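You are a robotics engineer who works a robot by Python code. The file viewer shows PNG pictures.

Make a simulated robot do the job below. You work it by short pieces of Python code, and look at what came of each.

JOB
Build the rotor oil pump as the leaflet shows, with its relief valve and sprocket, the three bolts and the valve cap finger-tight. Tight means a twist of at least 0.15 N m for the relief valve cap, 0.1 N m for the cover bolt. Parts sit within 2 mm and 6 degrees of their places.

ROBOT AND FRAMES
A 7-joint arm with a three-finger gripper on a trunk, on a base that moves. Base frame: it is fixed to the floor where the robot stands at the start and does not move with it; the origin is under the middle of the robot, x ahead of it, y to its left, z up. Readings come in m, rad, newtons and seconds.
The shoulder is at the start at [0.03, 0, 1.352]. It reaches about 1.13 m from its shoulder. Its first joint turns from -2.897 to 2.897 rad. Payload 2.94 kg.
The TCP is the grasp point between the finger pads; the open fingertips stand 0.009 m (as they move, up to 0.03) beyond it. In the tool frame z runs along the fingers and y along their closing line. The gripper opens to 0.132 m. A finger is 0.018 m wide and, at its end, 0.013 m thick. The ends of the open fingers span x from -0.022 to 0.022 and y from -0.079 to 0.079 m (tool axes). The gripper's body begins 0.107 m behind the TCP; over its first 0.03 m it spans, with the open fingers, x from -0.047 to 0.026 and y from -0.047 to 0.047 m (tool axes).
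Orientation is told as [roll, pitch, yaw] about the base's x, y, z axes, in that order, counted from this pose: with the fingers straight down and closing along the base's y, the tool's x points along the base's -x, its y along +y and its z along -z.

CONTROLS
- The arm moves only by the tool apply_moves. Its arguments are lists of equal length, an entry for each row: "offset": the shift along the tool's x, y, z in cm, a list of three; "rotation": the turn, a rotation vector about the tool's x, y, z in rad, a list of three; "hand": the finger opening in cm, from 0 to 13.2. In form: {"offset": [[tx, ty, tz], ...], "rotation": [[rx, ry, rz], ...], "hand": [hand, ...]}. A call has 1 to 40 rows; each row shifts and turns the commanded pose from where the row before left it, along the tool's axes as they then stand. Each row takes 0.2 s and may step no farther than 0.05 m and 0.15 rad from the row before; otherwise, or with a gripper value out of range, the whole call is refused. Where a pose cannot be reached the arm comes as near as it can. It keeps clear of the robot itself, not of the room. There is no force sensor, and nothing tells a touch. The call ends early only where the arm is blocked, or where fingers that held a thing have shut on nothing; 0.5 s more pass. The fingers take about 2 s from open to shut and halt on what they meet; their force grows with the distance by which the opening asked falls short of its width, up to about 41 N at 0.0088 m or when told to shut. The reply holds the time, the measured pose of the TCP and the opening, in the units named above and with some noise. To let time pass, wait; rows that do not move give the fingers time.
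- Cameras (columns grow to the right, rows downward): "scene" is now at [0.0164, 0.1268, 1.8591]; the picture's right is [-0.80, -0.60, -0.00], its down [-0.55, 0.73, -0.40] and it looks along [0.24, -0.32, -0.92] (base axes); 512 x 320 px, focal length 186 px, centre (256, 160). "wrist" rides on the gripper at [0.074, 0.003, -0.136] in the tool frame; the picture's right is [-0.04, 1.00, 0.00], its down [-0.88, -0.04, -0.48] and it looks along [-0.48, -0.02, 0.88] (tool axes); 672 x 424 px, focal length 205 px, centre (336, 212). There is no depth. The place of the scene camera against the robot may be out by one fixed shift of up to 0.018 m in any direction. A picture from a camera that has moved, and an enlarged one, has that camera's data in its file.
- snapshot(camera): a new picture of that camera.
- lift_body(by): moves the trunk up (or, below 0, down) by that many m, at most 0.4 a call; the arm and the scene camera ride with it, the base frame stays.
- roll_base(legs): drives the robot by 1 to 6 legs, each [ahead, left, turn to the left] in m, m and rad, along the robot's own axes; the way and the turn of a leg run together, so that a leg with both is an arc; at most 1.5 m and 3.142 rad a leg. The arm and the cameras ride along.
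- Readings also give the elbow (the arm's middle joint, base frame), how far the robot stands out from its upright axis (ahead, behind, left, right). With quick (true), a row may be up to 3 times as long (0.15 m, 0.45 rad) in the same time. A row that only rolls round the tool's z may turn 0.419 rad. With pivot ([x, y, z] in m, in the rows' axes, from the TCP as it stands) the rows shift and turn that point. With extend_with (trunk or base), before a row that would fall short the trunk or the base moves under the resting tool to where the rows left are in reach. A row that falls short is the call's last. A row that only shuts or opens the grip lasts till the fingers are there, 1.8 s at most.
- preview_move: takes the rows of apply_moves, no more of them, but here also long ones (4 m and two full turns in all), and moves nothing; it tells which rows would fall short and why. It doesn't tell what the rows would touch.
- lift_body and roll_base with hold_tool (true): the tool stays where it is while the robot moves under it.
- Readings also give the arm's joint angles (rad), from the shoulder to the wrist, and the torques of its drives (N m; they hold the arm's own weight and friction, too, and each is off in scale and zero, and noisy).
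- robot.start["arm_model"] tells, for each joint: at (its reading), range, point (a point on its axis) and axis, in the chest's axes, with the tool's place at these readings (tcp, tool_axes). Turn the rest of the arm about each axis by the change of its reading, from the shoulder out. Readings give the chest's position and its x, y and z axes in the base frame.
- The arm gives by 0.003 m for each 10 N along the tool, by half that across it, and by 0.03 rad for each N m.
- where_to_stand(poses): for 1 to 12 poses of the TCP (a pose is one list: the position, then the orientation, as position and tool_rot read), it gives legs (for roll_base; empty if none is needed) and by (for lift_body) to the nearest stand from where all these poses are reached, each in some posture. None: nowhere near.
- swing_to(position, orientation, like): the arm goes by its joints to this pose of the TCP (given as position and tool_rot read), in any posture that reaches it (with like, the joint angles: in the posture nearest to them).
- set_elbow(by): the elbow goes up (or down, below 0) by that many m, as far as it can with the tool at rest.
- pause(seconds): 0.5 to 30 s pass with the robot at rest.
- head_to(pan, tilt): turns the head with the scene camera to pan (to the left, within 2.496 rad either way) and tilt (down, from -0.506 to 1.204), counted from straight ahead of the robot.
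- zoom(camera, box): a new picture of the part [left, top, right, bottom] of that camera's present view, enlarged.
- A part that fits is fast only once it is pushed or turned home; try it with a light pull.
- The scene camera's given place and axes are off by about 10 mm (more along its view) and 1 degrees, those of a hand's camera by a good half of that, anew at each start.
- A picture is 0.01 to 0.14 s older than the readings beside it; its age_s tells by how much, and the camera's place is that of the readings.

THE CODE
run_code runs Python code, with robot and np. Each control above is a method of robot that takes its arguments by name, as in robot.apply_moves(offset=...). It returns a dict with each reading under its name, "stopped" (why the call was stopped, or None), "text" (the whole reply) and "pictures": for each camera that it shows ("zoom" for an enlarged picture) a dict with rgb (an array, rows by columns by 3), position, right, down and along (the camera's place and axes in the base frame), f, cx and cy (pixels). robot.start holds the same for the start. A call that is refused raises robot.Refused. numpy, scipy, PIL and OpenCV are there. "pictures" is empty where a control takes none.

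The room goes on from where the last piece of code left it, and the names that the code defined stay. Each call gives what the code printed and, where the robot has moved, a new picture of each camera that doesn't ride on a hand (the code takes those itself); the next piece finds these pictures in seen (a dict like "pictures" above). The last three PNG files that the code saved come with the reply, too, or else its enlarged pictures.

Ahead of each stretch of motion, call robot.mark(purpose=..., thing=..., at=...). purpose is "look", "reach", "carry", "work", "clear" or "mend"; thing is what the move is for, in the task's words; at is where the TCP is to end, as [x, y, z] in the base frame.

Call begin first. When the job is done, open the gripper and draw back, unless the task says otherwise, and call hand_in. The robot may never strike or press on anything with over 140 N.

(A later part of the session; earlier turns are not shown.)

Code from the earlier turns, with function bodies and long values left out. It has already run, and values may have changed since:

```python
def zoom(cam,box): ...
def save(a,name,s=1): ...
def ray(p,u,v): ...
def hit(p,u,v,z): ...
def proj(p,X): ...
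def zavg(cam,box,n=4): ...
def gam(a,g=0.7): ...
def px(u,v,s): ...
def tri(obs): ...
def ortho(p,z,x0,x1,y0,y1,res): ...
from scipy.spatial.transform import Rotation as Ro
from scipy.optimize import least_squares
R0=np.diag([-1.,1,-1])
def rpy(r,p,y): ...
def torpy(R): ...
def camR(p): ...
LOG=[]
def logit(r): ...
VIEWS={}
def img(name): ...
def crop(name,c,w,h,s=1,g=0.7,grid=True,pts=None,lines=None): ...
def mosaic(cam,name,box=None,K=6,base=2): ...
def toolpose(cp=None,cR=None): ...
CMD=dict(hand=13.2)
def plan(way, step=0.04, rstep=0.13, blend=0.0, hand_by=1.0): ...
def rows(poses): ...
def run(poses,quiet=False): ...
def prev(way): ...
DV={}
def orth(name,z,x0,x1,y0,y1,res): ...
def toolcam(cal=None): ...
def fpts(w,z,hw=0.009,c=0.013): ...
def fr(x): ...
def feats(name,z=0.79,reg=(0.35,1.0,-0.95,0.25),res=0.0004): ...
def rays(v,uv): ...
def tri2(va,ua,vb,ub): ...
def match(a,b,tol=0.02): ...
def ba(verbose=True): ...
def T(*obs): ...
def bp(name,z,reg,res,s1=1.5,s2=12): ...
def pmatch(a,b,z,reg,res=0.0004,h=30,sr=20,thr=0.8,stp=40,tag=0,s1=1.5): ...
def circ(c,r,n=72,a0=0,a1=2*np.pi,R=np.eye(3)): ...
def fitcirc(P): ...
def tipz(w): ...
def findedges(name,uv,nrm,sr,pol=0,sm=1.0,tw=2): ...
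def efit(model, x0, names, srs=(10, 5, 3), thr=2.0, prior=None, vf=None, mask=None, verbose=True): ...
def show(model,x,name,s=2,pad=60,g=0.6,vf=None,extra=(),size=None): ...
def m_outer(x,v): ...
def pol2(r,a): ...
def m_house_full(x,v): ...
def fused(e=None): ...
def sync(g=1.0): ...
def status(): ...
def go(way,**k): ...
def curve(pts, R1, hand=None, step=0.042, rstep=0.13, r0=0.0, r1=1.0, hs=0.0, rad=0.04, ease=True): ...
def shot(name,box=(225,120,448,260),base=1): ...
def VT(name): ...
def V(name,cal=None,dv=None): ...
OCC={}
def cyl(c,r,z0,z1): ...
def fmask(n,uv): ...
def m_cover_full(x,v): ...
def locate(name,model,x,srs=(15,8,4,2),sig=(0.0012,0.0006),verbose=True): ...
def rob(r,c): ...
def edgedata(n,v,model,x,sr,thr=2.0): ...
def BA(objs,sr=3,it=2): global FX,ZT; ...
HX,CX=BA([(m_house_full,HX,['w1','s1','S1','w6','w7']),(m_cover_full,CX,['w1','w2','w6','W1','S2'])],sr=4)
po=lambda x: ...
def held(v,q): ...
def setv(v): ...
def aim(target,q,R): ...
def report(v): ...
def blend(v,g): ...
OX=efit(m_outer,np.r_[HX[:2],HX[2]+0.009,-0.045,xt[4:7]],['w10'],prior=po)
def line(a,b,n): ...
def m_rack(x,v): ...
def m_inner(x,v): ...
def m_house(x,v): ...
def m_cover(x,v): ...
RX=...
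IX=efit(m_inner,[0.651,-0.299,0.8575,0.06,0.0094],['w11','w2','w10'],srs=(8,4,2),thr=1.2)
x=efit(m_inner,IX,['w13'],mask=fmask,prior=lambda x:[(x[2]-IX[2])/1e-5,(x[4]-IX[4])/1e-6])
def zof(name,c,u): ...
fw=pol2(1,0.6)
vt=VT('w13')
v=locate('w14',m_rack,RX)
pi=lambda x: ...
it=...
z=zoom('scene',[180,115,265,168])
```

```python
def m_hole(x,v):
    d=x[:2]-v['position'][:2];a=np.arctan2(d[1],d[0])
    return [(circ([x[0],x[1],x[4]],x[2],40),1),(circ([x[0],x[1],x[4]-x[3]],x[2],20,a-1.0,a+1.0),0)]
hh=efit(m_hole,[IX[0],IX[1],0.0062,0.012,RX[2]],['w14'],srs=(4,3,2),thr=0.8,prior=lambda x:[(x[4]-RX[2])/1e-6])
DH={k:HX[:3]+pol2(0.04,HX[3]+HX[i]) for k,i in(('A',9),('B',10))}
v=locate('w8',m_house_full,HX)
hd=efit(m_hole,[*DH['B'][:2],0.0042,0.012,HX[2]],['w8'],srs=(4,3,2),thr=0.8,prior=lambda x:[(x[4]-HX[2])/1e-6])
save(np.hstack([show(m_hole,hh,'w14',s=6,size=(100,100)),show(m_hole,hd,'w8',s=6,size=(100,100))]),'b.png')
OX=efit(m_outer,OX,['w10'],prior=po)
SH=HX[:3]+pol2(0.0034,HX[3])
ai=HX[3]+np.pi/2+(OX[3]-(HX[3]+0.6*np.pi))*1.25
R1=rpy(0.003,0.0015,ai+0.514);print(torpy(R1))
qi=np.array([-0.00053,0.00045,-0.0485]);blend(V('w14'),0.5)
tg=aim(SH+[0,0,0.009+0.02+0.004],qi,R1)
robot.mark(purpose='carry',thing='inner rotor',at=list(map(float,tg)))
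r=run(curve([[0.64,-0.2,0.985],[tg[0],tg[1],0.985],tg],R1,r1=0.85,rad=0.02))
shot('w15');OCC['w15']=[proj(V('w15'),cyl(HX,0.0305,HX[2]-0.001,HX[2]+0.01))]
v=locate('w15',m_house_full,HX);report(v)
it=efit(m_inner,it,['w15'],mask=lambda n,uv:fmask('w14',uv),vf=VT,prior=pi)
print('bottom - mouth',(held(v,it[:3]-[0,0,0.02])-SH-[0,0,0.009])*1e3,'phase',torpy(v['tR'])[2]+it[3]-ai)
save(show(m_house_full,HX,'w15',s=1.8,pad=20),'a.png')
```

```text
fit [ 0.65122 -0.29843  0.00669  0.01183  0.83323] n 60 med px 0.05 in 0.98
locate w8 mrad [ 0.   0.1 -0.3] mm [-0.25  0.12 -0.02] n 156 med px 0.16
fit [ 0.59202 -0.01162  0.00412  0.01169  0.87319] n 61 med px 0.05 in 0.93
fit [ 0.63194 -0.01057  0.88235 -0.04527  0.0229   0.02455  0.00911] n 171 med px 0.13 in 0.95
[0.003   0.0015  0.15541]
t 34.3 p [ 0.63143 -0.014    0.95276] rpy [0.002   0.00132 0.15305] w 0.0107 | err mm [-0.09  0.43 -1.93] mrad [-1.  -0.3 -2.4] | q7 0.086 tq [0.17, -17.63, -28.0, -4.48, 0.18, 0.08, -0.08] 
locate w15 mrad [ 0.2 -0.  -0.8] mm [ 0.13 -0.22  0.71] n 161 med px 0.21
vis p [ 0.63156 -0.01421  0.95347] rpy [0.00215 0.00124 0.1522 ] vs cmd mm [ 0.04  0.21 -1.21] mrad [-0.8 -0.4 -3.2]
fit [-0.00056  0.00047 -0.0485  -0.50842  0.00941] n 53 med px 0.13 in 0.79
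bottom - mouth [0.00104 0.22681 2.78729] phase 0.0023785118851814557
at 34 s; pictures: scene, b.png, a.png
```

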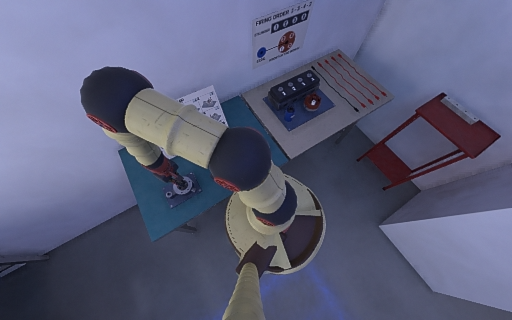

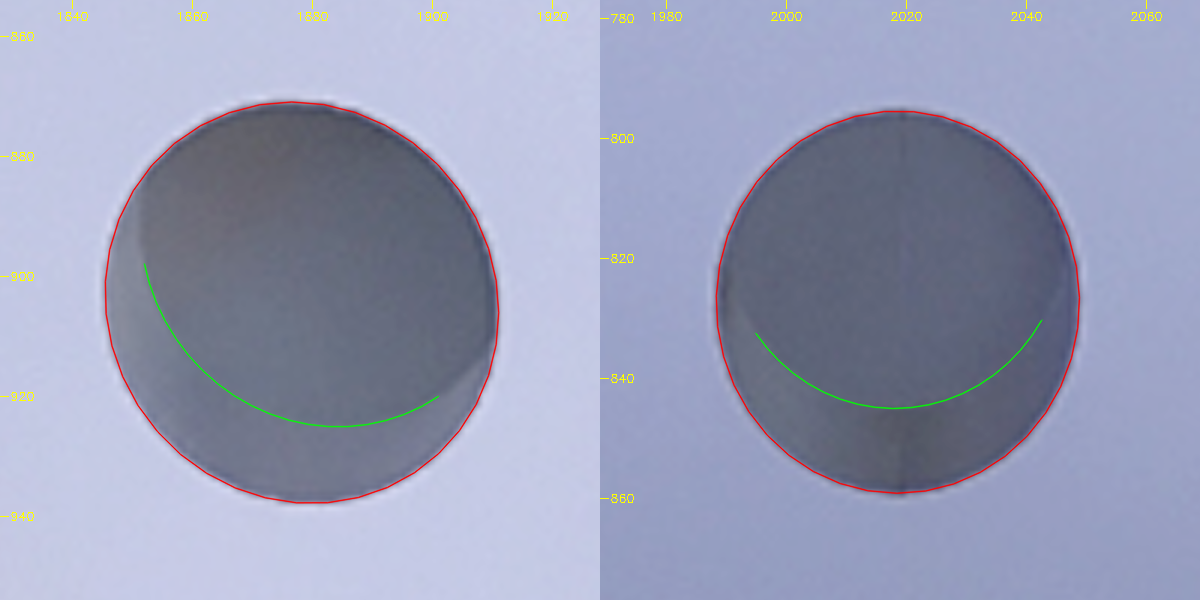

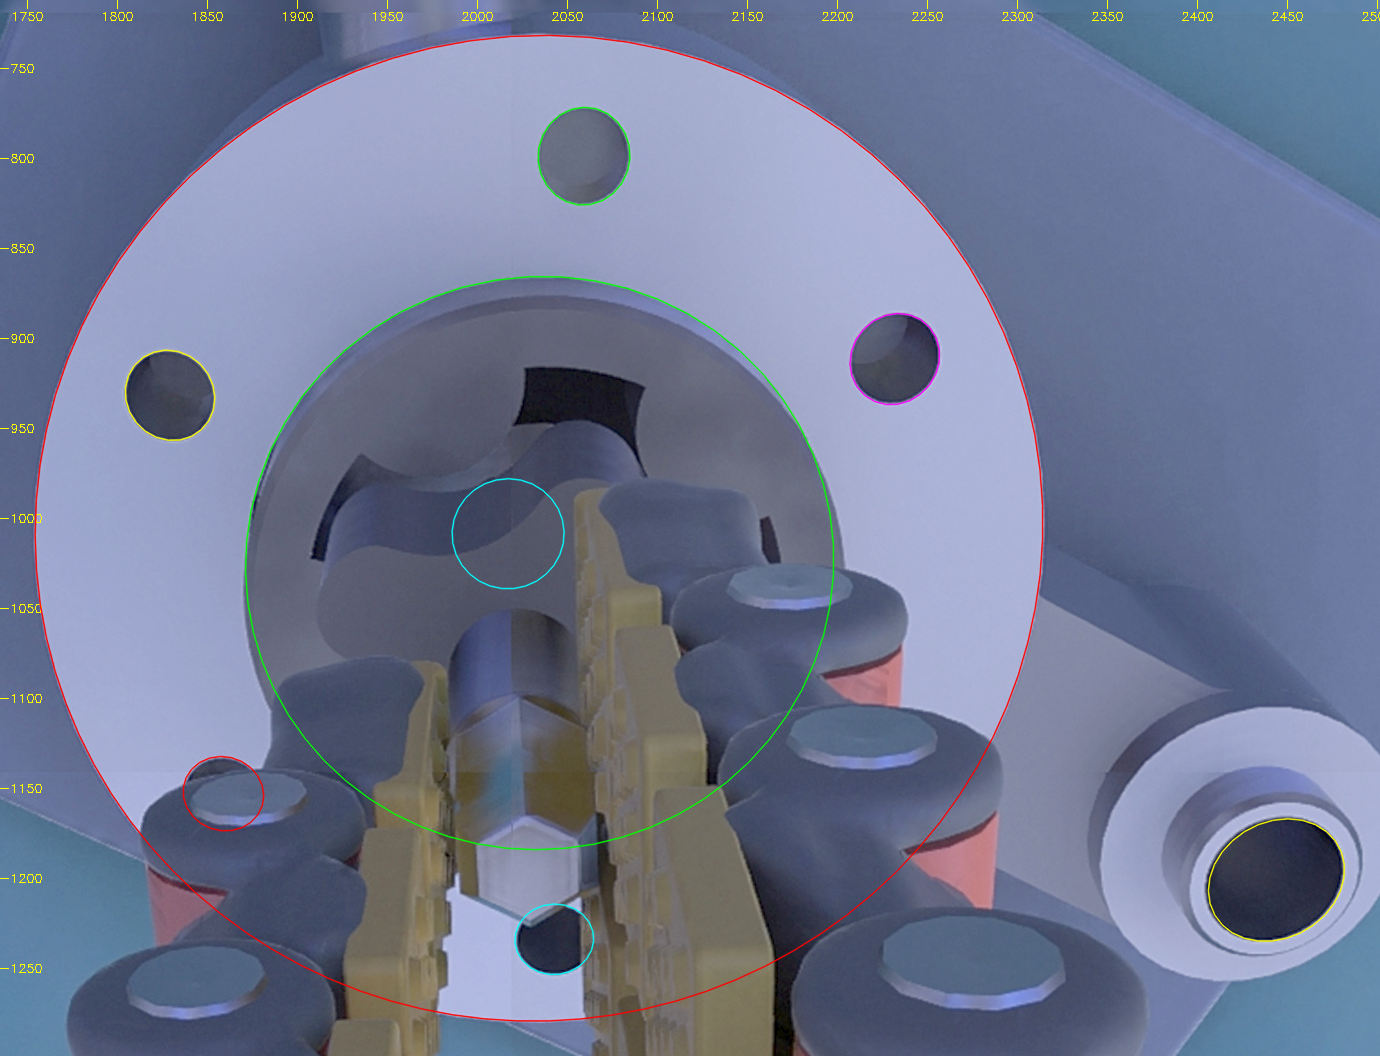

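```python
blend(v,0.6);qi=it[:3].copy();R1=rpy(0.003,0.0015,ai+0.511)
tg=aim(SH+[0,0,0.009+0.02-0.003],qi,R1)
r=go([(tg,R1,None,0.002)])
def hshot(n,occ=(),box=(225,100,448,240)):
    shot(n,box);v=V(n);OCC[n]=[proj(v,cyl(HX,0.0305,HX[2]-0.001,HX[2]+0.01))]+[proj(v,o) for o in occ]
    v=locate(n,m_house_full,HX);report(v);return v
v=hshot('w16')
it=efit(m_inner,it,['w16'],mask=lambda n,uv:fmask('w14',uv),vf=VT,prior=pi)
print('bottom - mouth',(held(v,it[:3]-[0,0,0.02])-SH-[0,0,0.009])*1e3,'phase',torpy(v['tR'])[2]+it[3]-ai)
save(crop('w16',(2030,1050),500,450,2.4,g=0.55),'a.png')
```

```text
t 35.4 p [ 0.63217 -0.01503  0.94567] rpy [0.002   0.0042  0.15315] w 0.0107 | err mm [ 0.63 -0.59 -2.01] mrad [-1.4  2.5  0.7] | q7 0.082 tq [-0.15, -18.3, -28.11, -4.3, 0.15, -0.15, -0.08] 
locate w16 mrad [0.2 0.1 0. ] mm [-0.24  0.14  0.08] n 159 med px 0.17
vis p [ 0.63193 -0.01489  0.94575] rpy [0.00218 0.00424 0.15319] vs cmd mm [ 0.39 -0.45 -1.93] mrad [-1.2  2.6  0.8]
fit [-0.00058  0.00045 -0.0485  -0.50917  0.00941] n 52 med px 0.10 in 0.77
bottom - mouth [ 0.14842 -0.49251 -4.93325] phase 0.0026156628222532285
at 35 s; pictures: scene, a.png
```

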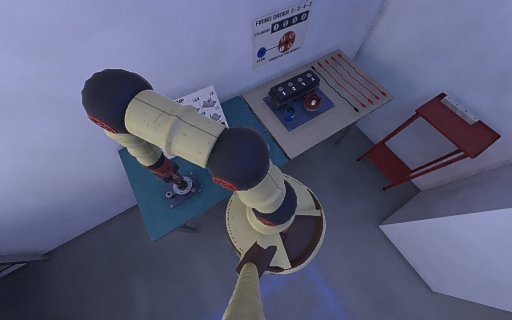

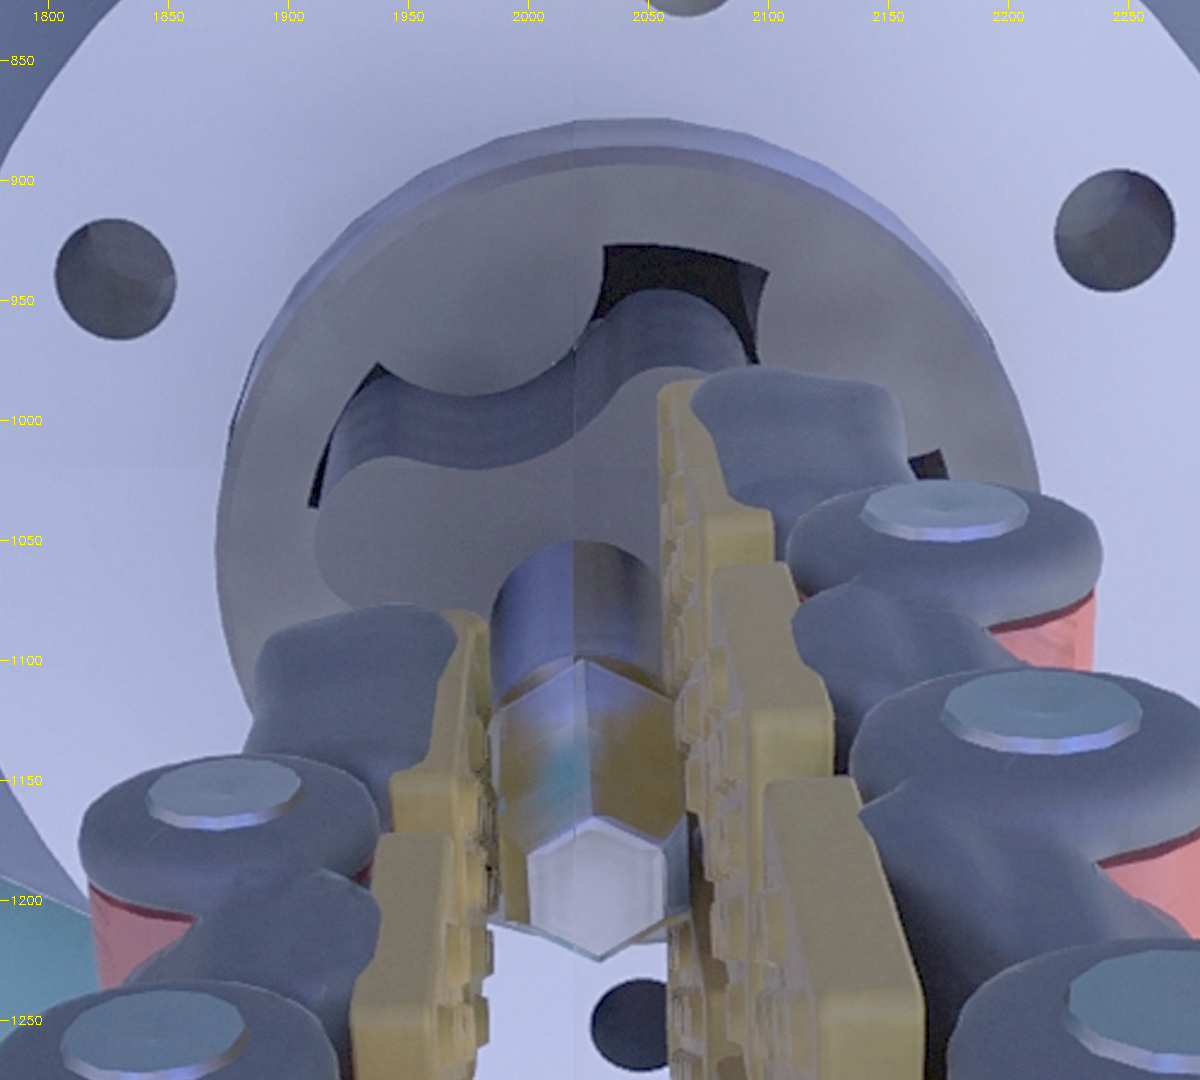

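```python
blend(v,0.7)
tg=aim(SH+[0,0,0.009-0.0008],qi,R1)
r=go([(tg,R1,None,0.003)])
v=hshot('w17')
it=efit(m_inner,it,['w17'],mask=lambda n,uv:fmask('w14',uv),vf=VT,prior=pi)
print('top - outer top',(held(v,it[:3])-SH-[0,0,0.009])*1e3,'phase',torpy(v['tR'])[2]+it[3]-ai)
save(crop('w17',(2030,1050),500,450,2.4,g=0.55),'a.png')
```

```text
t 36.8 p [ 0.63147 -0.01244  0.93317] rpy [-0.00213  0.00083  0.15231] w 0.0107 | err mm [-0.07  2.    3.28] mrad [-5.  -1.4 -0.1] | q7 0.113 tq [-2.96, -17.52, -26.99, -3.96, 0.59, -0.11, -0.08] 
locate w17 mrad [-0.1  0.   0.4] mm [-0.04 -0.53 -0.36] n 156 med px 0.18
vis p [ 0.63144 -0.01297  0.9328 ] rpy [-0.0022   0.00088  0.15273] vs cmd mm [-0.11  1.47  2.92] mrad [-5.1 -1.4  0.3]
fit [-0.00055  0.00001 -0.0485  -0.51244  0.00941] n 51 med px 0.24 in 0.82
top - outer top [0.0333  0.78025 2.11516] phase -0.0011132987152429608
at 37 s; pictures: scene, a.png
```

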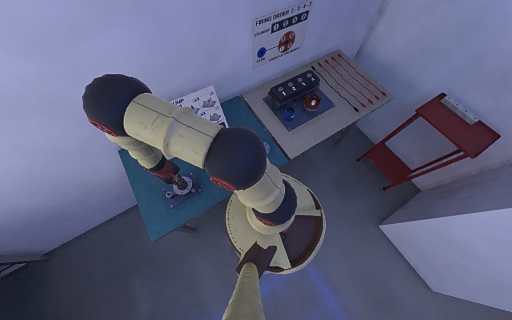

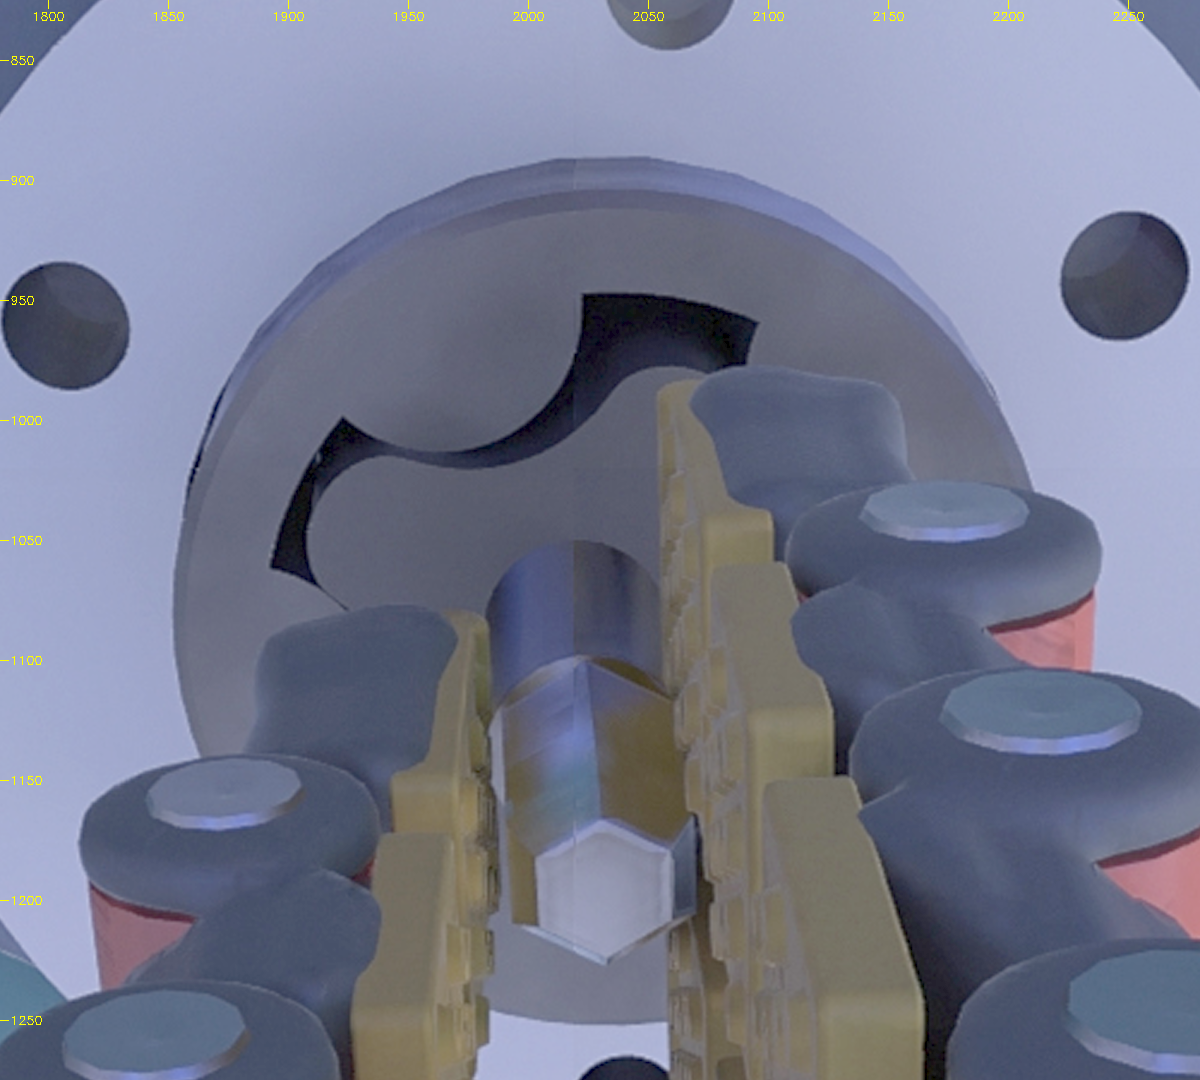

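```python
r=go([(CMD['p']+[0.0002,-0.0013,-0.0012],None,None,0.002)])
v=hshot('w18')
it=efit(m_inner,it,['w18'],mask=lambda n,uv:fmask('w14',uv),vf=VT,prior=pi)
print('top - outer top',(held(v,it[:3])-SH-[0,0,0.009])*1e3,'phase',torpy(v['tR'])[2]+it[3]-ai)
save(crop('w18',(2030,1050),500,450,2,g=0.55),'a.png')
ims=[]
for c in ([0.593,-0.4524,0.84],[0.6064,-0.419,0.84],[0.62,-0.383,0.842],[0.6335,-0.346,0.85]):
    ims.append(np.vstack([crop(n,proj(V(n),c),200,150,2.2,g=0.8) for n in('w2','w11','w14')]))
save(np.hstack(ims),'b.png')
```

```text
t 37.3 p [ 0.63045 -0.01348  0.92985] rpy [0.00264 0.00162 0.1542 ] w 0.0107 | err mm [-1.3   2.26  1.16] mrad [-0.4  0.1  1.8] | q7 0.082 tq [-0.94, -17.53, -26.95, -3.87, -0.25, -0.07, 0.17] 
locate w18 mrad [ 0.  -0.2  0.3] mm [ 0.83 -0.08  1.2 ] n 153 med px 0.17
vis p [ 0.63128 -0.01356  0.93105] rpy [0.00265 0.00142 0.1545 ] vs cmd mm [-0.47  2.18  2.37] mrad [-0.3 -0.1  2.1]
fit [-0.00047  0.00006 -0.0485  -0.51111  0.00941] n 52 med px 0.11 in 0.90
top - outer top [-0.11511  0.47363  0.36514] phase 0.0019853373423879828
at 37 s; pictures: scene, a.png, b.png
```

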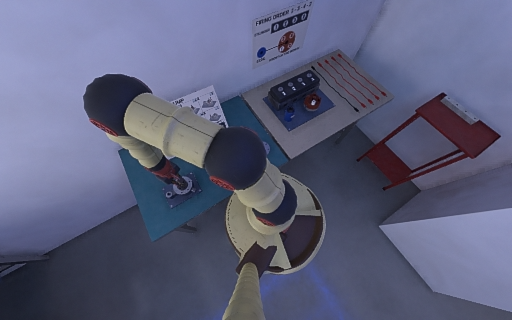

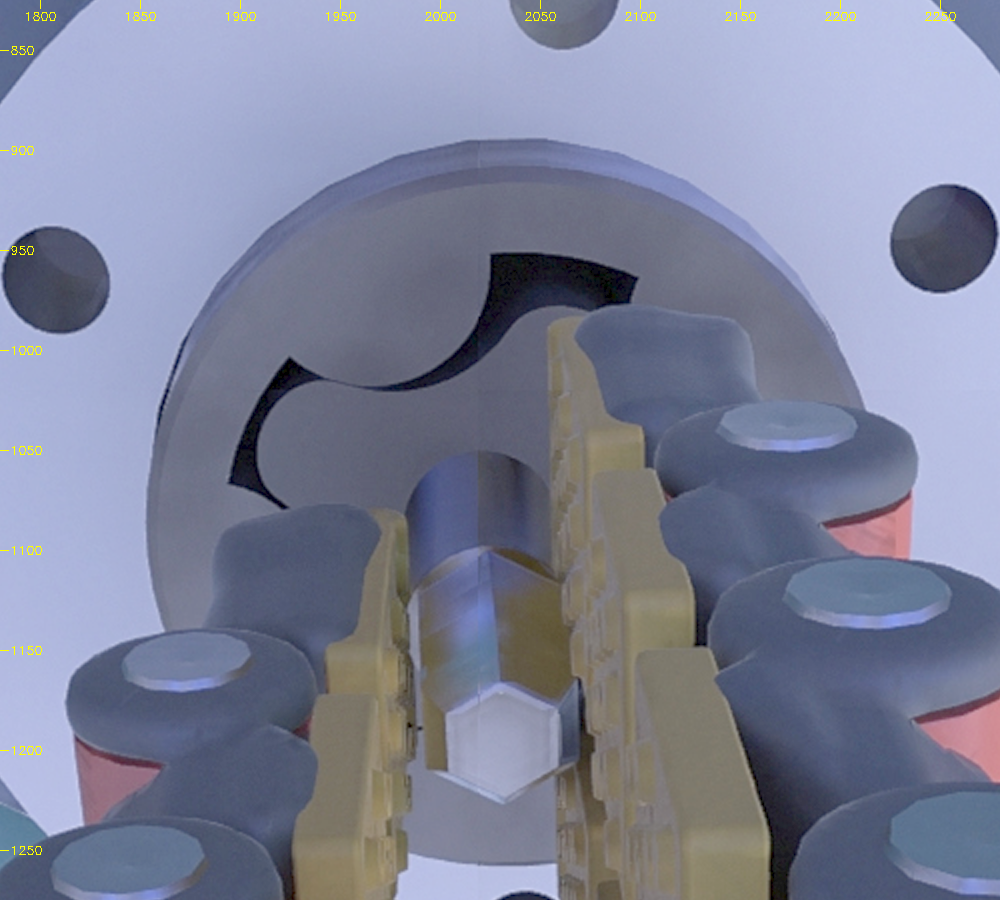

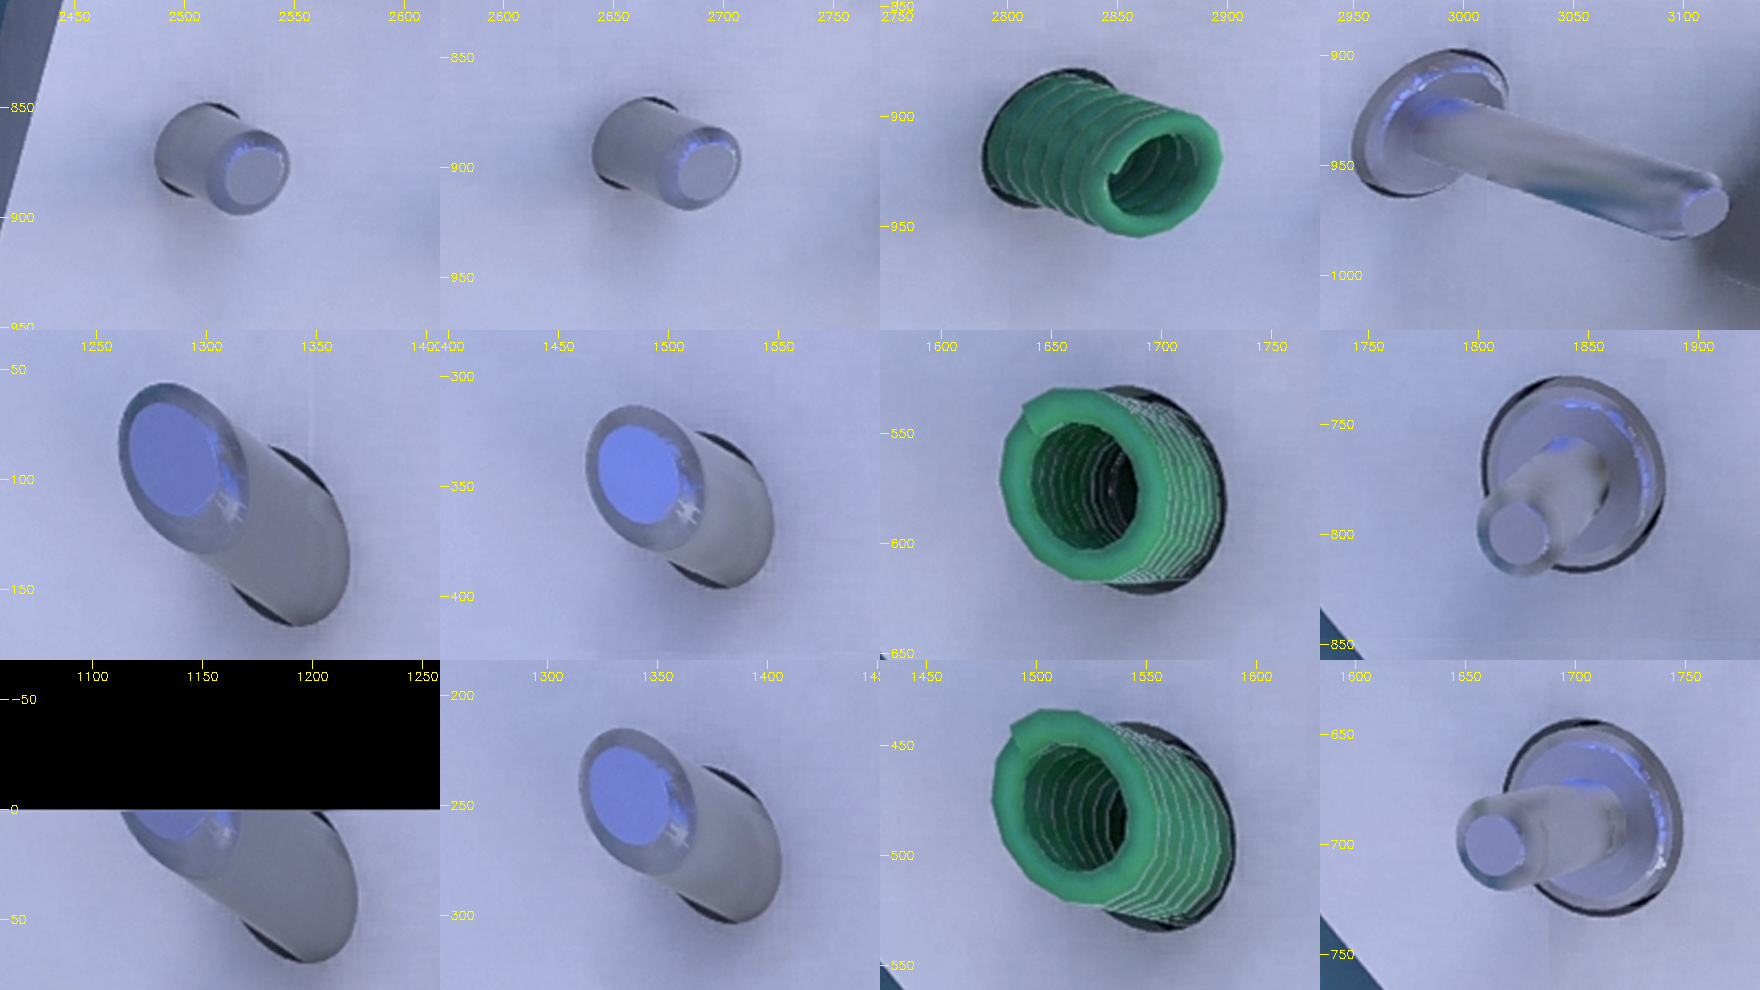

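```python
def H4(p,R): M=np.eye(4);M[:3,:3]=R;M[:3,3]=p;return M
def bl(i,p,R,g):
    c=LOG[i]['cmd'];return c['p']+g*(np.array(p)-c['p']),Ro.from_rotvec(g*Ro.from_matrix(R@c['R'].T).as_rotvec()).as_matrix()@c['R']
cm=lambda i:(LOG[i]['cmd']['p'],LOG[i]['cmd']['R']);vv=lambda n:(V(n)['tp'],V(n)['tR'])
pre={i:toolpose(LOG[i-1]['cp'],LOG[i-1]['cR']) for i in(2,3,4,5)}
pre.update({6:fused(LOG[5]),7:fused(LOG[6]),8:(np.array([0.63085,-0.01157,0.92207]),rpy(0.00101,-0.00876,0.05146)),9:bl(8,[0.63204,-0.0114,0.91479],rpy(-0.00726,0.00217,0.04244),0.65),10:cm(9),11:cm(10),
12:(np.array([0.62557,-0.02992,0.95503]),rpy(0.00017,0.00031,0.04193)),13:bl(12,*vv('w11'),0.7),14:cm(13),15:bl(14,*vv('w13'),0.4),16:bl(15,*vv('w14'),0.5),17:bl(16,*vv('w15'),0.6),18:bl(17,*vv('w16'),0.7),19:cm(18)})
print(len(LOG))
CH=H4(*pre[2])
for i in range(2,20): CH=CH@np.linalg.inv(H4(*pre[i]))@H4(*cm(i));LOG[i]['ch']=CH.copy()
def best(i):
    for n,v in VIEWS.items():
        if v.get('log')==i and n in DV: return vv(n)
    return fused(LOG[i])
def gfit(idx,showi=None):
    B={i:best(i) for i in set(idx)|set(showi or [])}
    def er(g,i):
        M=H4(g[3:],Ro.from_rotvec(g[:3]).as_matrix())@LOG[i]['ch'];p,R=B[i]
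        return np.r_[(p-M[:3,3])*1e3,Ro.from_matrix(R@M[:3,:3].T).as_rotvec()*1e3]
    s=least_squares(lambda g:np.concatenate([er(g,i)/[1,1,1,3,3,3] for i in idx]),np.zeros(6),x_scale=1e-3)
    for i in showi or []: print(i,LOG[i]['clock'],np.round(B[i][0],3),np.round(er(s.x,i),1),'' if i in idx else 'contact')
    return H4(s.x[3:],Ro.from_rotvec(s.x[:3]).as_matrix())
FREE=[2,3,4,6,7,8,11,12,13,15,16,17]
G=gfit(FREE,range(2,20))
def m_disc(x,v): return [(circ(x[:3],x[3],40),0)]
DW=[efit(m_disc,np.r_[T(*o)[0],0.0027],['w2','w11'],srs=(2,2),thr=1) for o in ([('w2',2532,881),('w11',1285,91)],[('w2',2692,903),('w11',1486,345)])]
PL=efit(m_disc,np.r_[T(('w2',3109,971),('w11',1818,800))[0],0.002],['w2','w11','w14'],srs=(2,2),thr=1)
print(hit(V('w11'),1462,345,0.844)-hit(V('w11'),1516,347,0.844),hit(V('w11'),1799,800,0.866)-hit(V('w11'),1838,800,0.866))
```

```text
20
2 5.0 [ 0.582 -0.563  0.982] [ 1.9 -2.7  0.3  4.2  1.9  1.2] 
3 6.8 [ 0.775 -0.598  0.876] [ 1.4 -1.8  0.2  2.7  0.6  4.5] 
4 8.8 [ 0.781 -0.573  0.858] [-0.6  0.3  1.1  2.5 -1.8 -0.9] 
5 10.4 [ 0.783 -0.575  0.857] [-0.4  0.2  0.7  1.6  0.6  0.4] contact
6 14.0 [ 0.529 -0.379  0.958] [-1.7  1.2 -0.9  1.4  6.1 -5. ] 
7 18.1 [ 0.631 -0.011  0.922] [-0.4 -0.1 -0.3  2.9 -3.1  0.7] 
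8 19.0 [ 0.632 -0.011  0.915] [ 0.6  0.  -0.3 -4.  -1.1 -1.6] 
9 20.1 [ 0.631 -0.011  0.908] [ 0.2 -0.2 -0.6 -1.8 -0.1 -3.7] contact
10 20.9 [ 0.632 -0.011  0.906] [ 0.5  0.9  1.6 -1.3 -1.4 -2.4] contact
11 23.1 [ 0.626 -0.029  0.955] [ 0.7  0.  -0.4 -0.1 -2.6 -3.1] 
12 26.4 [ 0.651 -0.297  0.943] [-0.9  0.7  0.7 -0.7 -2.8  1. ] 
13 27.7 [ 0.651 -0.299  0.906] [-0.9  0.4  1.   1.5 -0.2 -4.6] 
14 28.7 [ 0.652 -0.299  0.906] [-0.2  0.6  0.4  0.6  0.7  3.1] contact
15 31.1 [ 0.648 -0.268  0.956] [0.6 0.9 0.9 1.8 2.3 3.9] 
16 34.3 [ 0.632 -0.014  0.953] [-0.5  0.8 -0.3 -0.1  0.2 -0.8] 
17 35.4 [ 0.632 -0.015  0.946] [-0.2  0.3 -1.8 -1.   2.9  1.3] 
18 36.8 [ 0.631 -0.013  0.933] [-0.4  1.9  1.7 -5.6  0.7  1.4] contact
19 37.3 [ 0.631 -0.014  0.931] [-0.8  2.6  1.2 -0.9  2.   3.2] contact
fit [ 0.59293 -0.45173  0.84714  0.00272] n 80 med px 0.27 in 0.69
fit [ 0.6057  -0.41787  0.84769  0.00273] n 80 med px 0.43 in 0.75
fit [ 0.6334  -0.3451   0.86917  0.00209] n 120 med px 0.30 in 0.88
[ 0.00404 -0.00708  0.     ] [ 0.00326 -0.00536  0.     ]
at 37 s; pictures: none, as the robot has not moved
```

```python
def run(poses,quiet=False):
    global CH
    assert len(poses)<=40,len(poses)
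    pre=H4(CMD['p'],CMD['R'])
    r=robot.apply_moves(**rows(poses))
    CMD['p'],CMD['R'],CMD['hand']=poses[-1]
    CH=CH@np.linalg.inv(pre)@H4(CMD['p'],CMD['R'])
    logit(r);LOG[-1]['cmd']=dict(CMD);LOG[-1]['ch']=CH.copy()
    if not quiet or r['stopped']: status()
    return r
def gsync(idx=None):
    M=gfit(idx or FREE[3:])@CH;CMD['p'],CMD['R']=M[:3,3].copy(),M[:3,:3].copy()
def seq(*fs):
    old=dict(CMD);out=[]
    for f in fs:
        q=f();out+=q;CMD['p'],CMD['R'],CMD['hand']=q[-1]
    CMD.update(old);return out
def free(): FREE.append(len(LOG)-1)
def mark(pu,th,at): robot.mark(purpose=pu,thing=th,at=[float(a) for a in at])
gsync()
mark('clear','inner rotor',[0.628,-0.03,0.975])
r=run(seq(lambda:plan([(CMD['p']+[0,0.001,0.001],None,2.4)]),lambda:curve([CMD['p']+[0,0,0.04],[0.628,-0.03,0.975]],None,step=0.02,rad=0.01)));free()
v=hshot('w19',box=(200,80,536,240))
x=efit(m_inner,np.r_[SH+[0,0,0.009],ai,IX[4]],['w19'],mask=lambda n,uv:fmask('w12',uv),srs=(3,2),prior=lambda x:[(x[4]-IX[4])/1e-6]);print((x[:3]-SH)*1e3)
save(show(m_inner,x,'w19',s=2.4,size=(500,450)),'a.png')
```

```text
t 39.3 p [ 0.62614 -0.03053  0.97601] rpy [0.0021  0.00319 0.15404] w 0.024 | err mm [-1.86 -0.53  1.01] mrad [-1.4  3.6  4. ] | q7 0.054 tq [-0.97, -17.01, -26.61, -4.0, 0.13, -0.11, -0.06] 
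locate w19 mrad [ 0.4  0.  -0.2] mm [0.02 0.55 0.21] n 155 med px 0.15
vis p [ 0.62615 -0.02998  0.97621] rpy [0.00247 0.00313 0.15388] vs cmd mm [-1.85  0.02  1.21] mrad [-1.   3.6  3.8]
fit [ 0.6305  -0.01391  0.8837  -0.36514  0.00941] n 93 med px 0.12 in 0.99
[-0.33603  0.01677 10.5089 ]
at 39 s; pictures: scene, a.png
```

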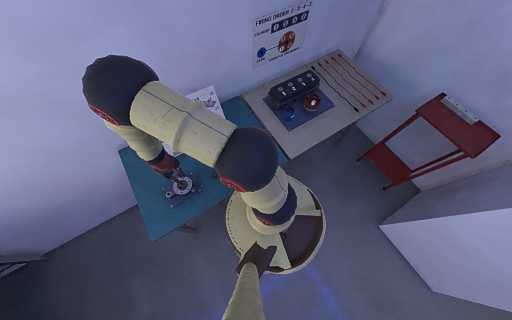

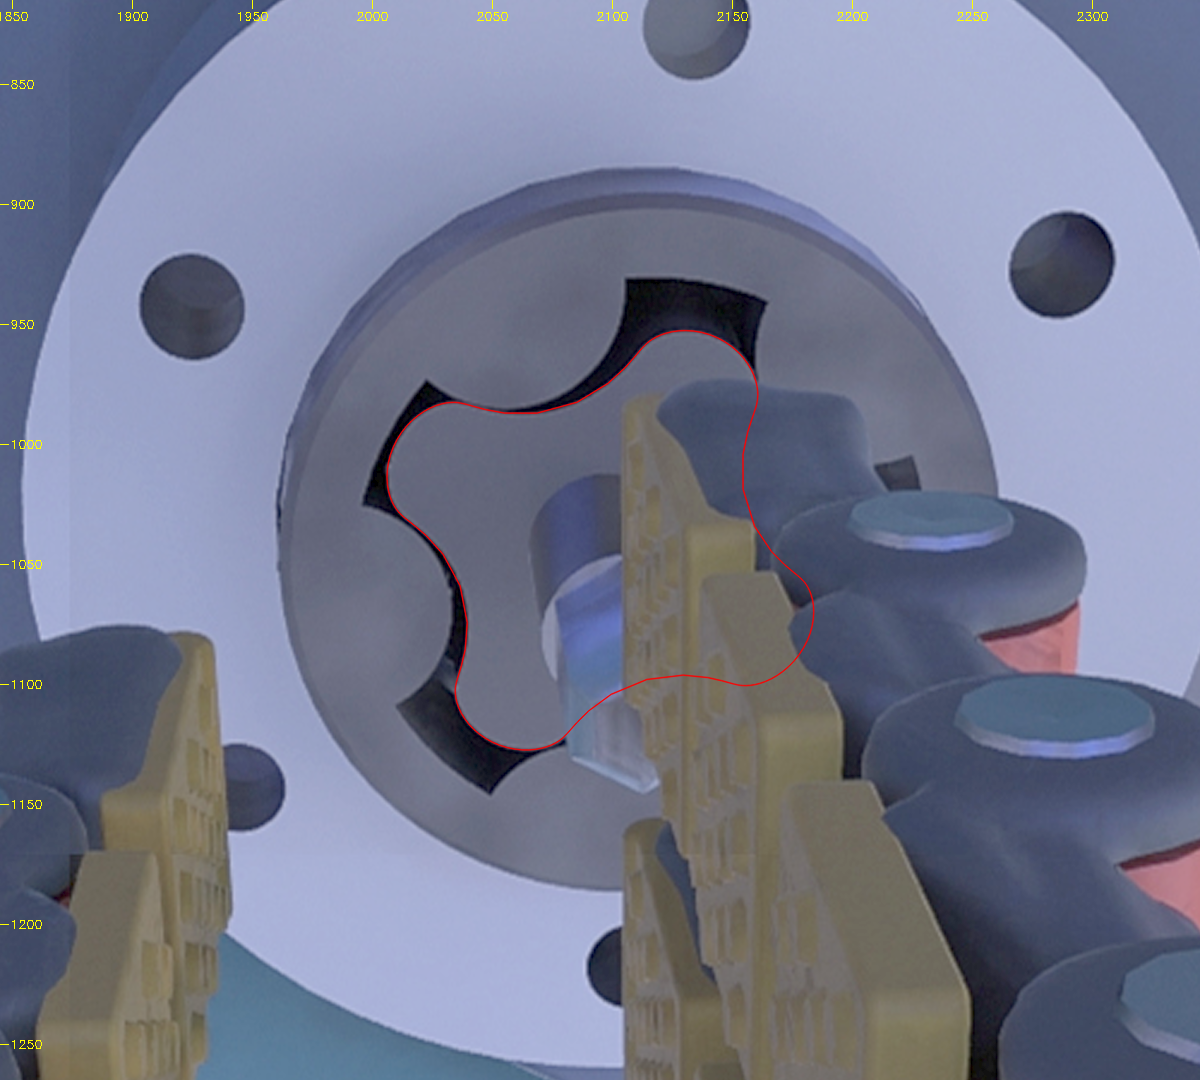

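```python
gsync();R1=rpy(0,0,0.58)
tg=aim([DW[1][0],DW[1][1],0.8472+0.006+0.029],[0.0064,0,0],R1)
mark('reach','dowel',tg-[0,0,0.017])
r=run(curve([[0.61,-0.33,0.94],tg+[0,0,0.025],tg],R1,hand=1.8,r1=0.85,rad=0.03));free()
def rshot(n,box=(112,0,560,260)):
    shot(n,box);v=locate(n,m_rack,RX);report(v);return v
v=rshot('w20')
pd=lambda x:[(x[2]-0.8472)/1e-5]
dw=efit(m_disc,DW[1],['w20'],srs=(4,2),thr=1,prior=pd)
print('part in tool',R0@v['tR'].T@(dw[:3]-v['tp'])*1e3)
save(crop('w20',(2016,1000),1500,1100,1,lines=[proj(v,c[0]) for c in m_rack(RX,v)+m_disc(dw,v)]),'a.png')
```

```text
t 43.7 p [ 0.60077 -0.42091  0.883  ] rpy [-0.00069  0.00359  0.57836] w 0.0176 | err mm [0.42 0.47 0.8 ] mrad [-2.5  2.6 -1.6] | q7 -1.152 tq [-0.37, -19.82, -27.04, -3.98, 0.21, 0.14, -0.06] 
locate w20 mrad [ 0.1  0.  -0.2] mm [ 0.03  0.48 -0.23] n 60 med px 0.06
vis p [ 0.60079 -0.42043  0.88277] rpy [-0.00063  0.00358  0.57819] vs cmd mm [0.44 0.95 0.57] mrad [-2.5  2.6 -1.8]
fit [ 0.60579 -0.418    0.8472   0.00272] n 41 med px 0.11 in 0.95
part in tool [  5.64147  -0.671   -35.549  ]
at 44 s; pictures: scene, a.png
```

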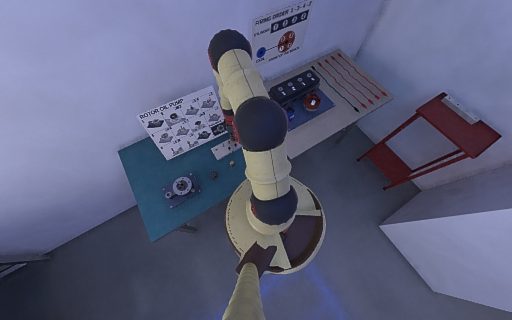

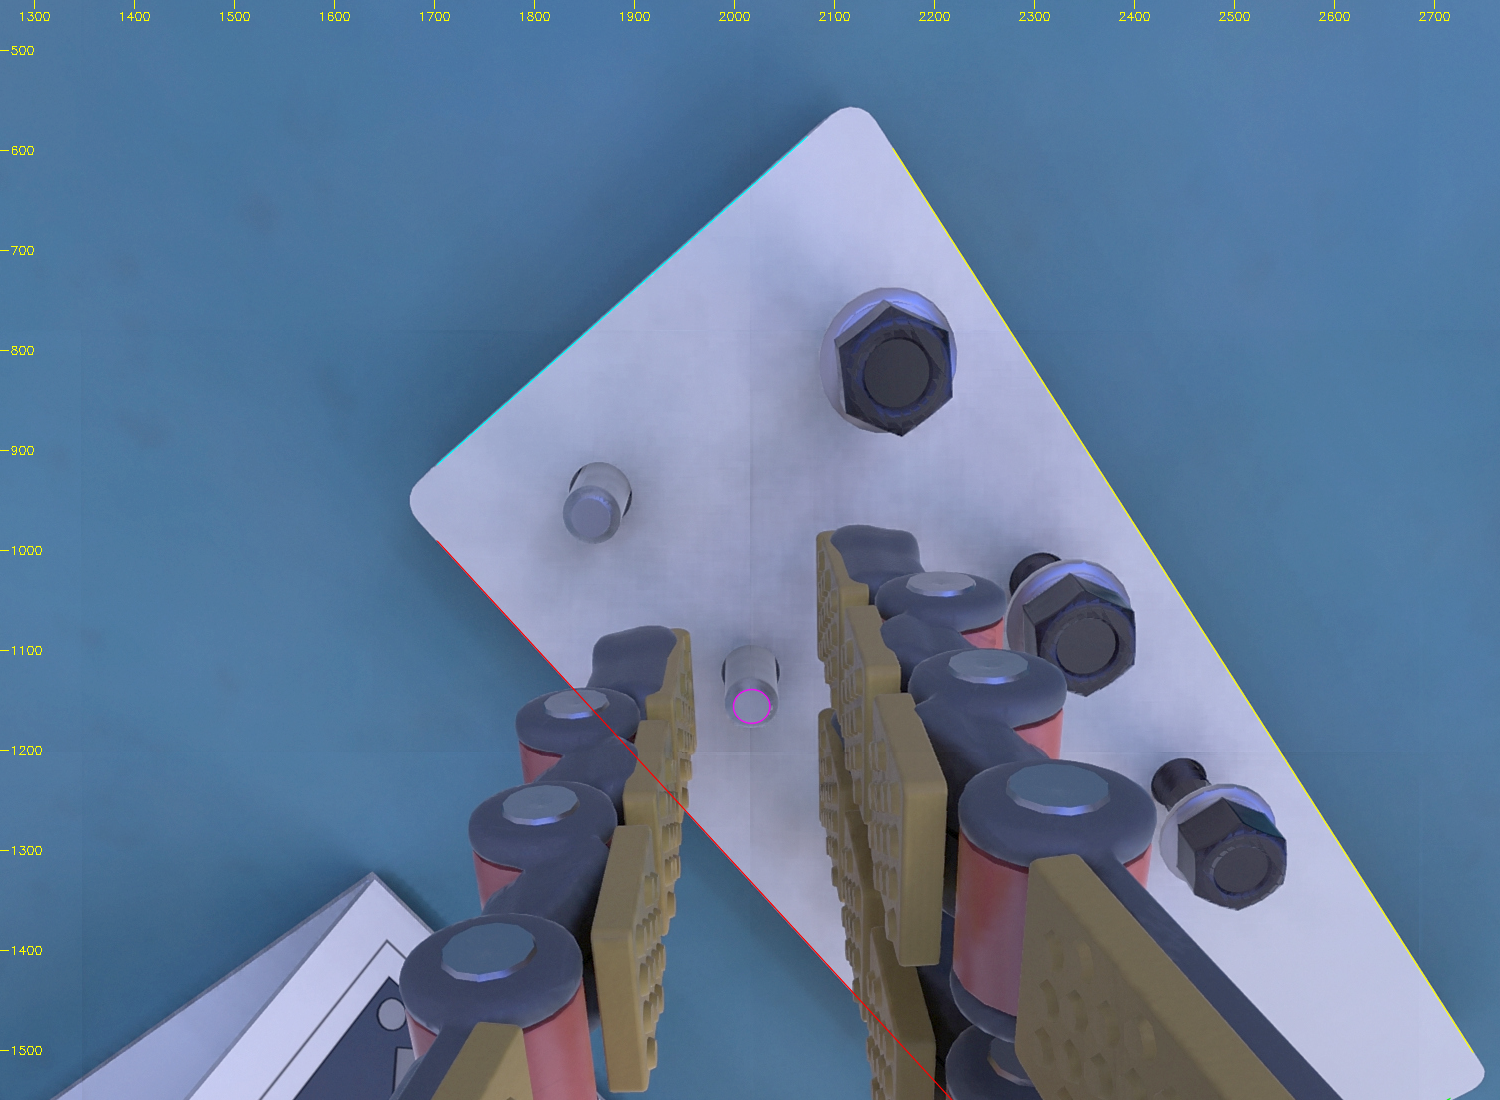

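```python
blend(v,0.5);tg=aim([dw[0],dw[1],0.8652],[0.0064,0,0],R1)
r=go([(tg,R1,None,0.006),(tg,R1,0.15)])
v=rshot('w21')
dw2=efit(m_disc,dw,['w21'],srs=(4,2),thr=1,prior=pd)
qd=R0@v['tR'].T@(dw2[:3]-v['tp']);print('part in tool',qd*1e3)
save(crop('w21',(2020,1150),300,300,4,lines=[proj(v,c[0]) for c in m_disc(dw2,v)]),'a.png')
```

```text
t 45.7 p [ 0.60061 -0.42121  0.8645 ] rpy [ 0.0038  -0.00239  0.57805] w 0.0076 | err mm [ 0.17  0.29 -0.7 ] mrad [ 4.5  0.1 -1.9] | q7 -1.189 tq [-0.31, -20.17, -27.04, -3.66, 0.31, -0.01, -0.09] 
locate w21 mrad [-0.   0.  -0.5] mm [ 0.06 -0.19 -0.19] n 58 med px 0.09
vis p [ 0.60066 -0.42141  0.86431] rpy [ 0.00377 -0.00237  0.57757] vs cmd mm [ 0.23  0.1  -0.89] mrad [ 4.5  0.1 -2.4]
fit [ 0.60584 -0.41792  0.8472   0.00273] n 41 med px 0.09 in 1.00
part in tool [  6.20445   0.02636 -17.12342]
at 46 s; pictures: scene, a.png
```

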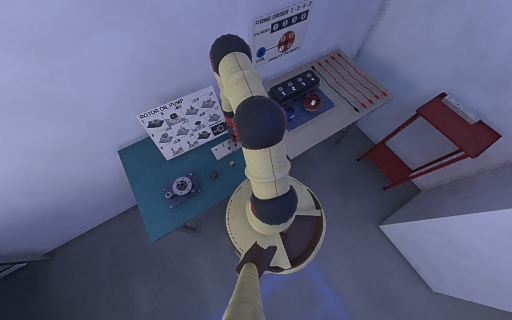

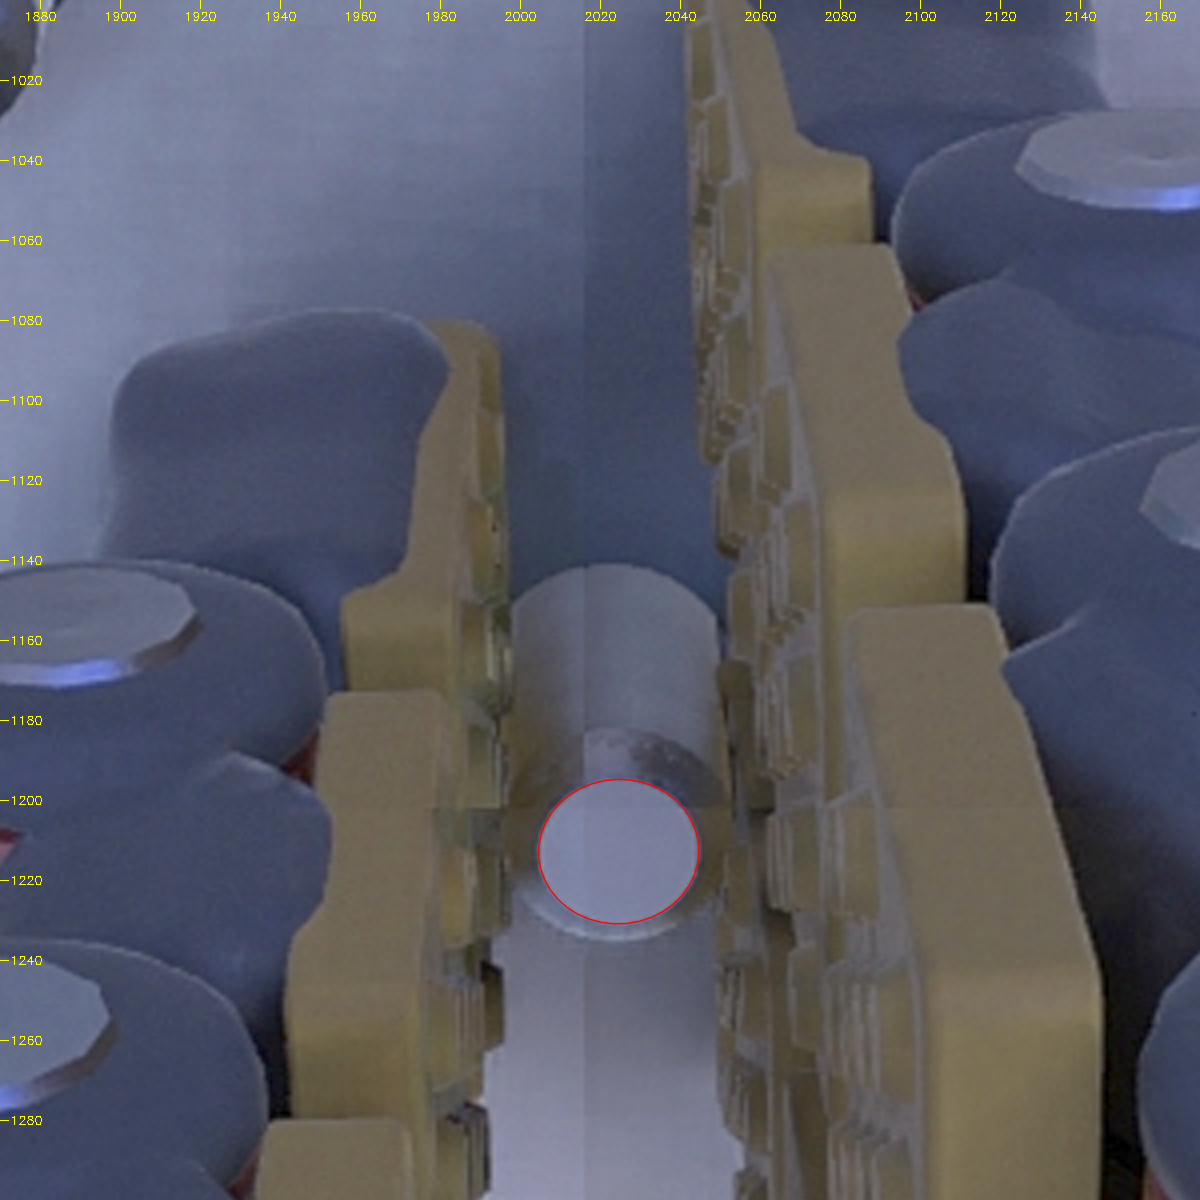

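```python
blend(v,0.3)
p0=CMD['p'].copy();gsync();print('shift',CMD['p']-p0)
R1=rpy(0.002,-0.001,0.58);tg=aim(DH['B']+[0,0,0.026+0.004],qd,R1)
mark('carry','dowel',tg-[0,0,0.016])
r=run(seq(lambda:plan([(CMD['p']+[0,0,0.018],None,None,0.006)]),lambda:curve([[CMD['p'][0],CMD['p'][1],0.945],[0.58,-0.2,0.955],[tg[0],tg[1],0.948],tg],R1,rad=0.025)));free()
v=hshot('w22',box=(200,100,424,240))
pdt=lambda x:[(x[2]-qd[2])/1e-5]
dt=efit(m_disc,np.r_[qd,0.0027],['w22'],srs=(4,2),thr=1,prior=pdt,vf=VT)
print('tip - hole',(held(v,dt[:3]-[0,0,0.026])-DH['B'])*1e3)
def m_dowel(q,v): return [circ(held(v,q[:3]-[0,0,z]),r_) for z,r_ in((0,0.0027),(0.0245,0.004),(0.026,0.0027))]
save(np.hstack([show(m_house_full,HX,'w22',s=1,size=(800,800)),crop('w22',(2020,1150),160,160,5,lines=[proj(v,c) for c in m_dowel(dt,v)][:2])]),'a.png')
```

```text
shift [-0.00026 -0.00041  0.0001 ]
t 51.3 p [ 0.58793 -0.01402  0.92051] rpy [ 0.00174 -0.00299  0.57875] w 0.0076 | err mm [1.05 1.04 0.2 ] mrad [ 0.9 -1.8 -1.3] | q7 -0.321 tq [-0.07, -16.19, -25.47, -2.86, 0.34, 0.07, -0.1] 
locate w22 mrad [ 0.  -0.1 -0.2] mm [0.29 0.33 0.14] n 86 med px 0.18
vis p [ 0.58821 -0.01369  0.92065] rpy [ 0.00173 -0.00305  0.57858] vs cmd mm [1.34 1.37 0.34] mrad [ 0.9 -1.9 -1.4]
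fit [ 0.00625  0.00003 -0.01712  0.00274] n 41 med px 0.11 in 1.00
tip - hole [1.45088 1.48209 4.35579]
at 51 s; pictures: scene, a.png
```

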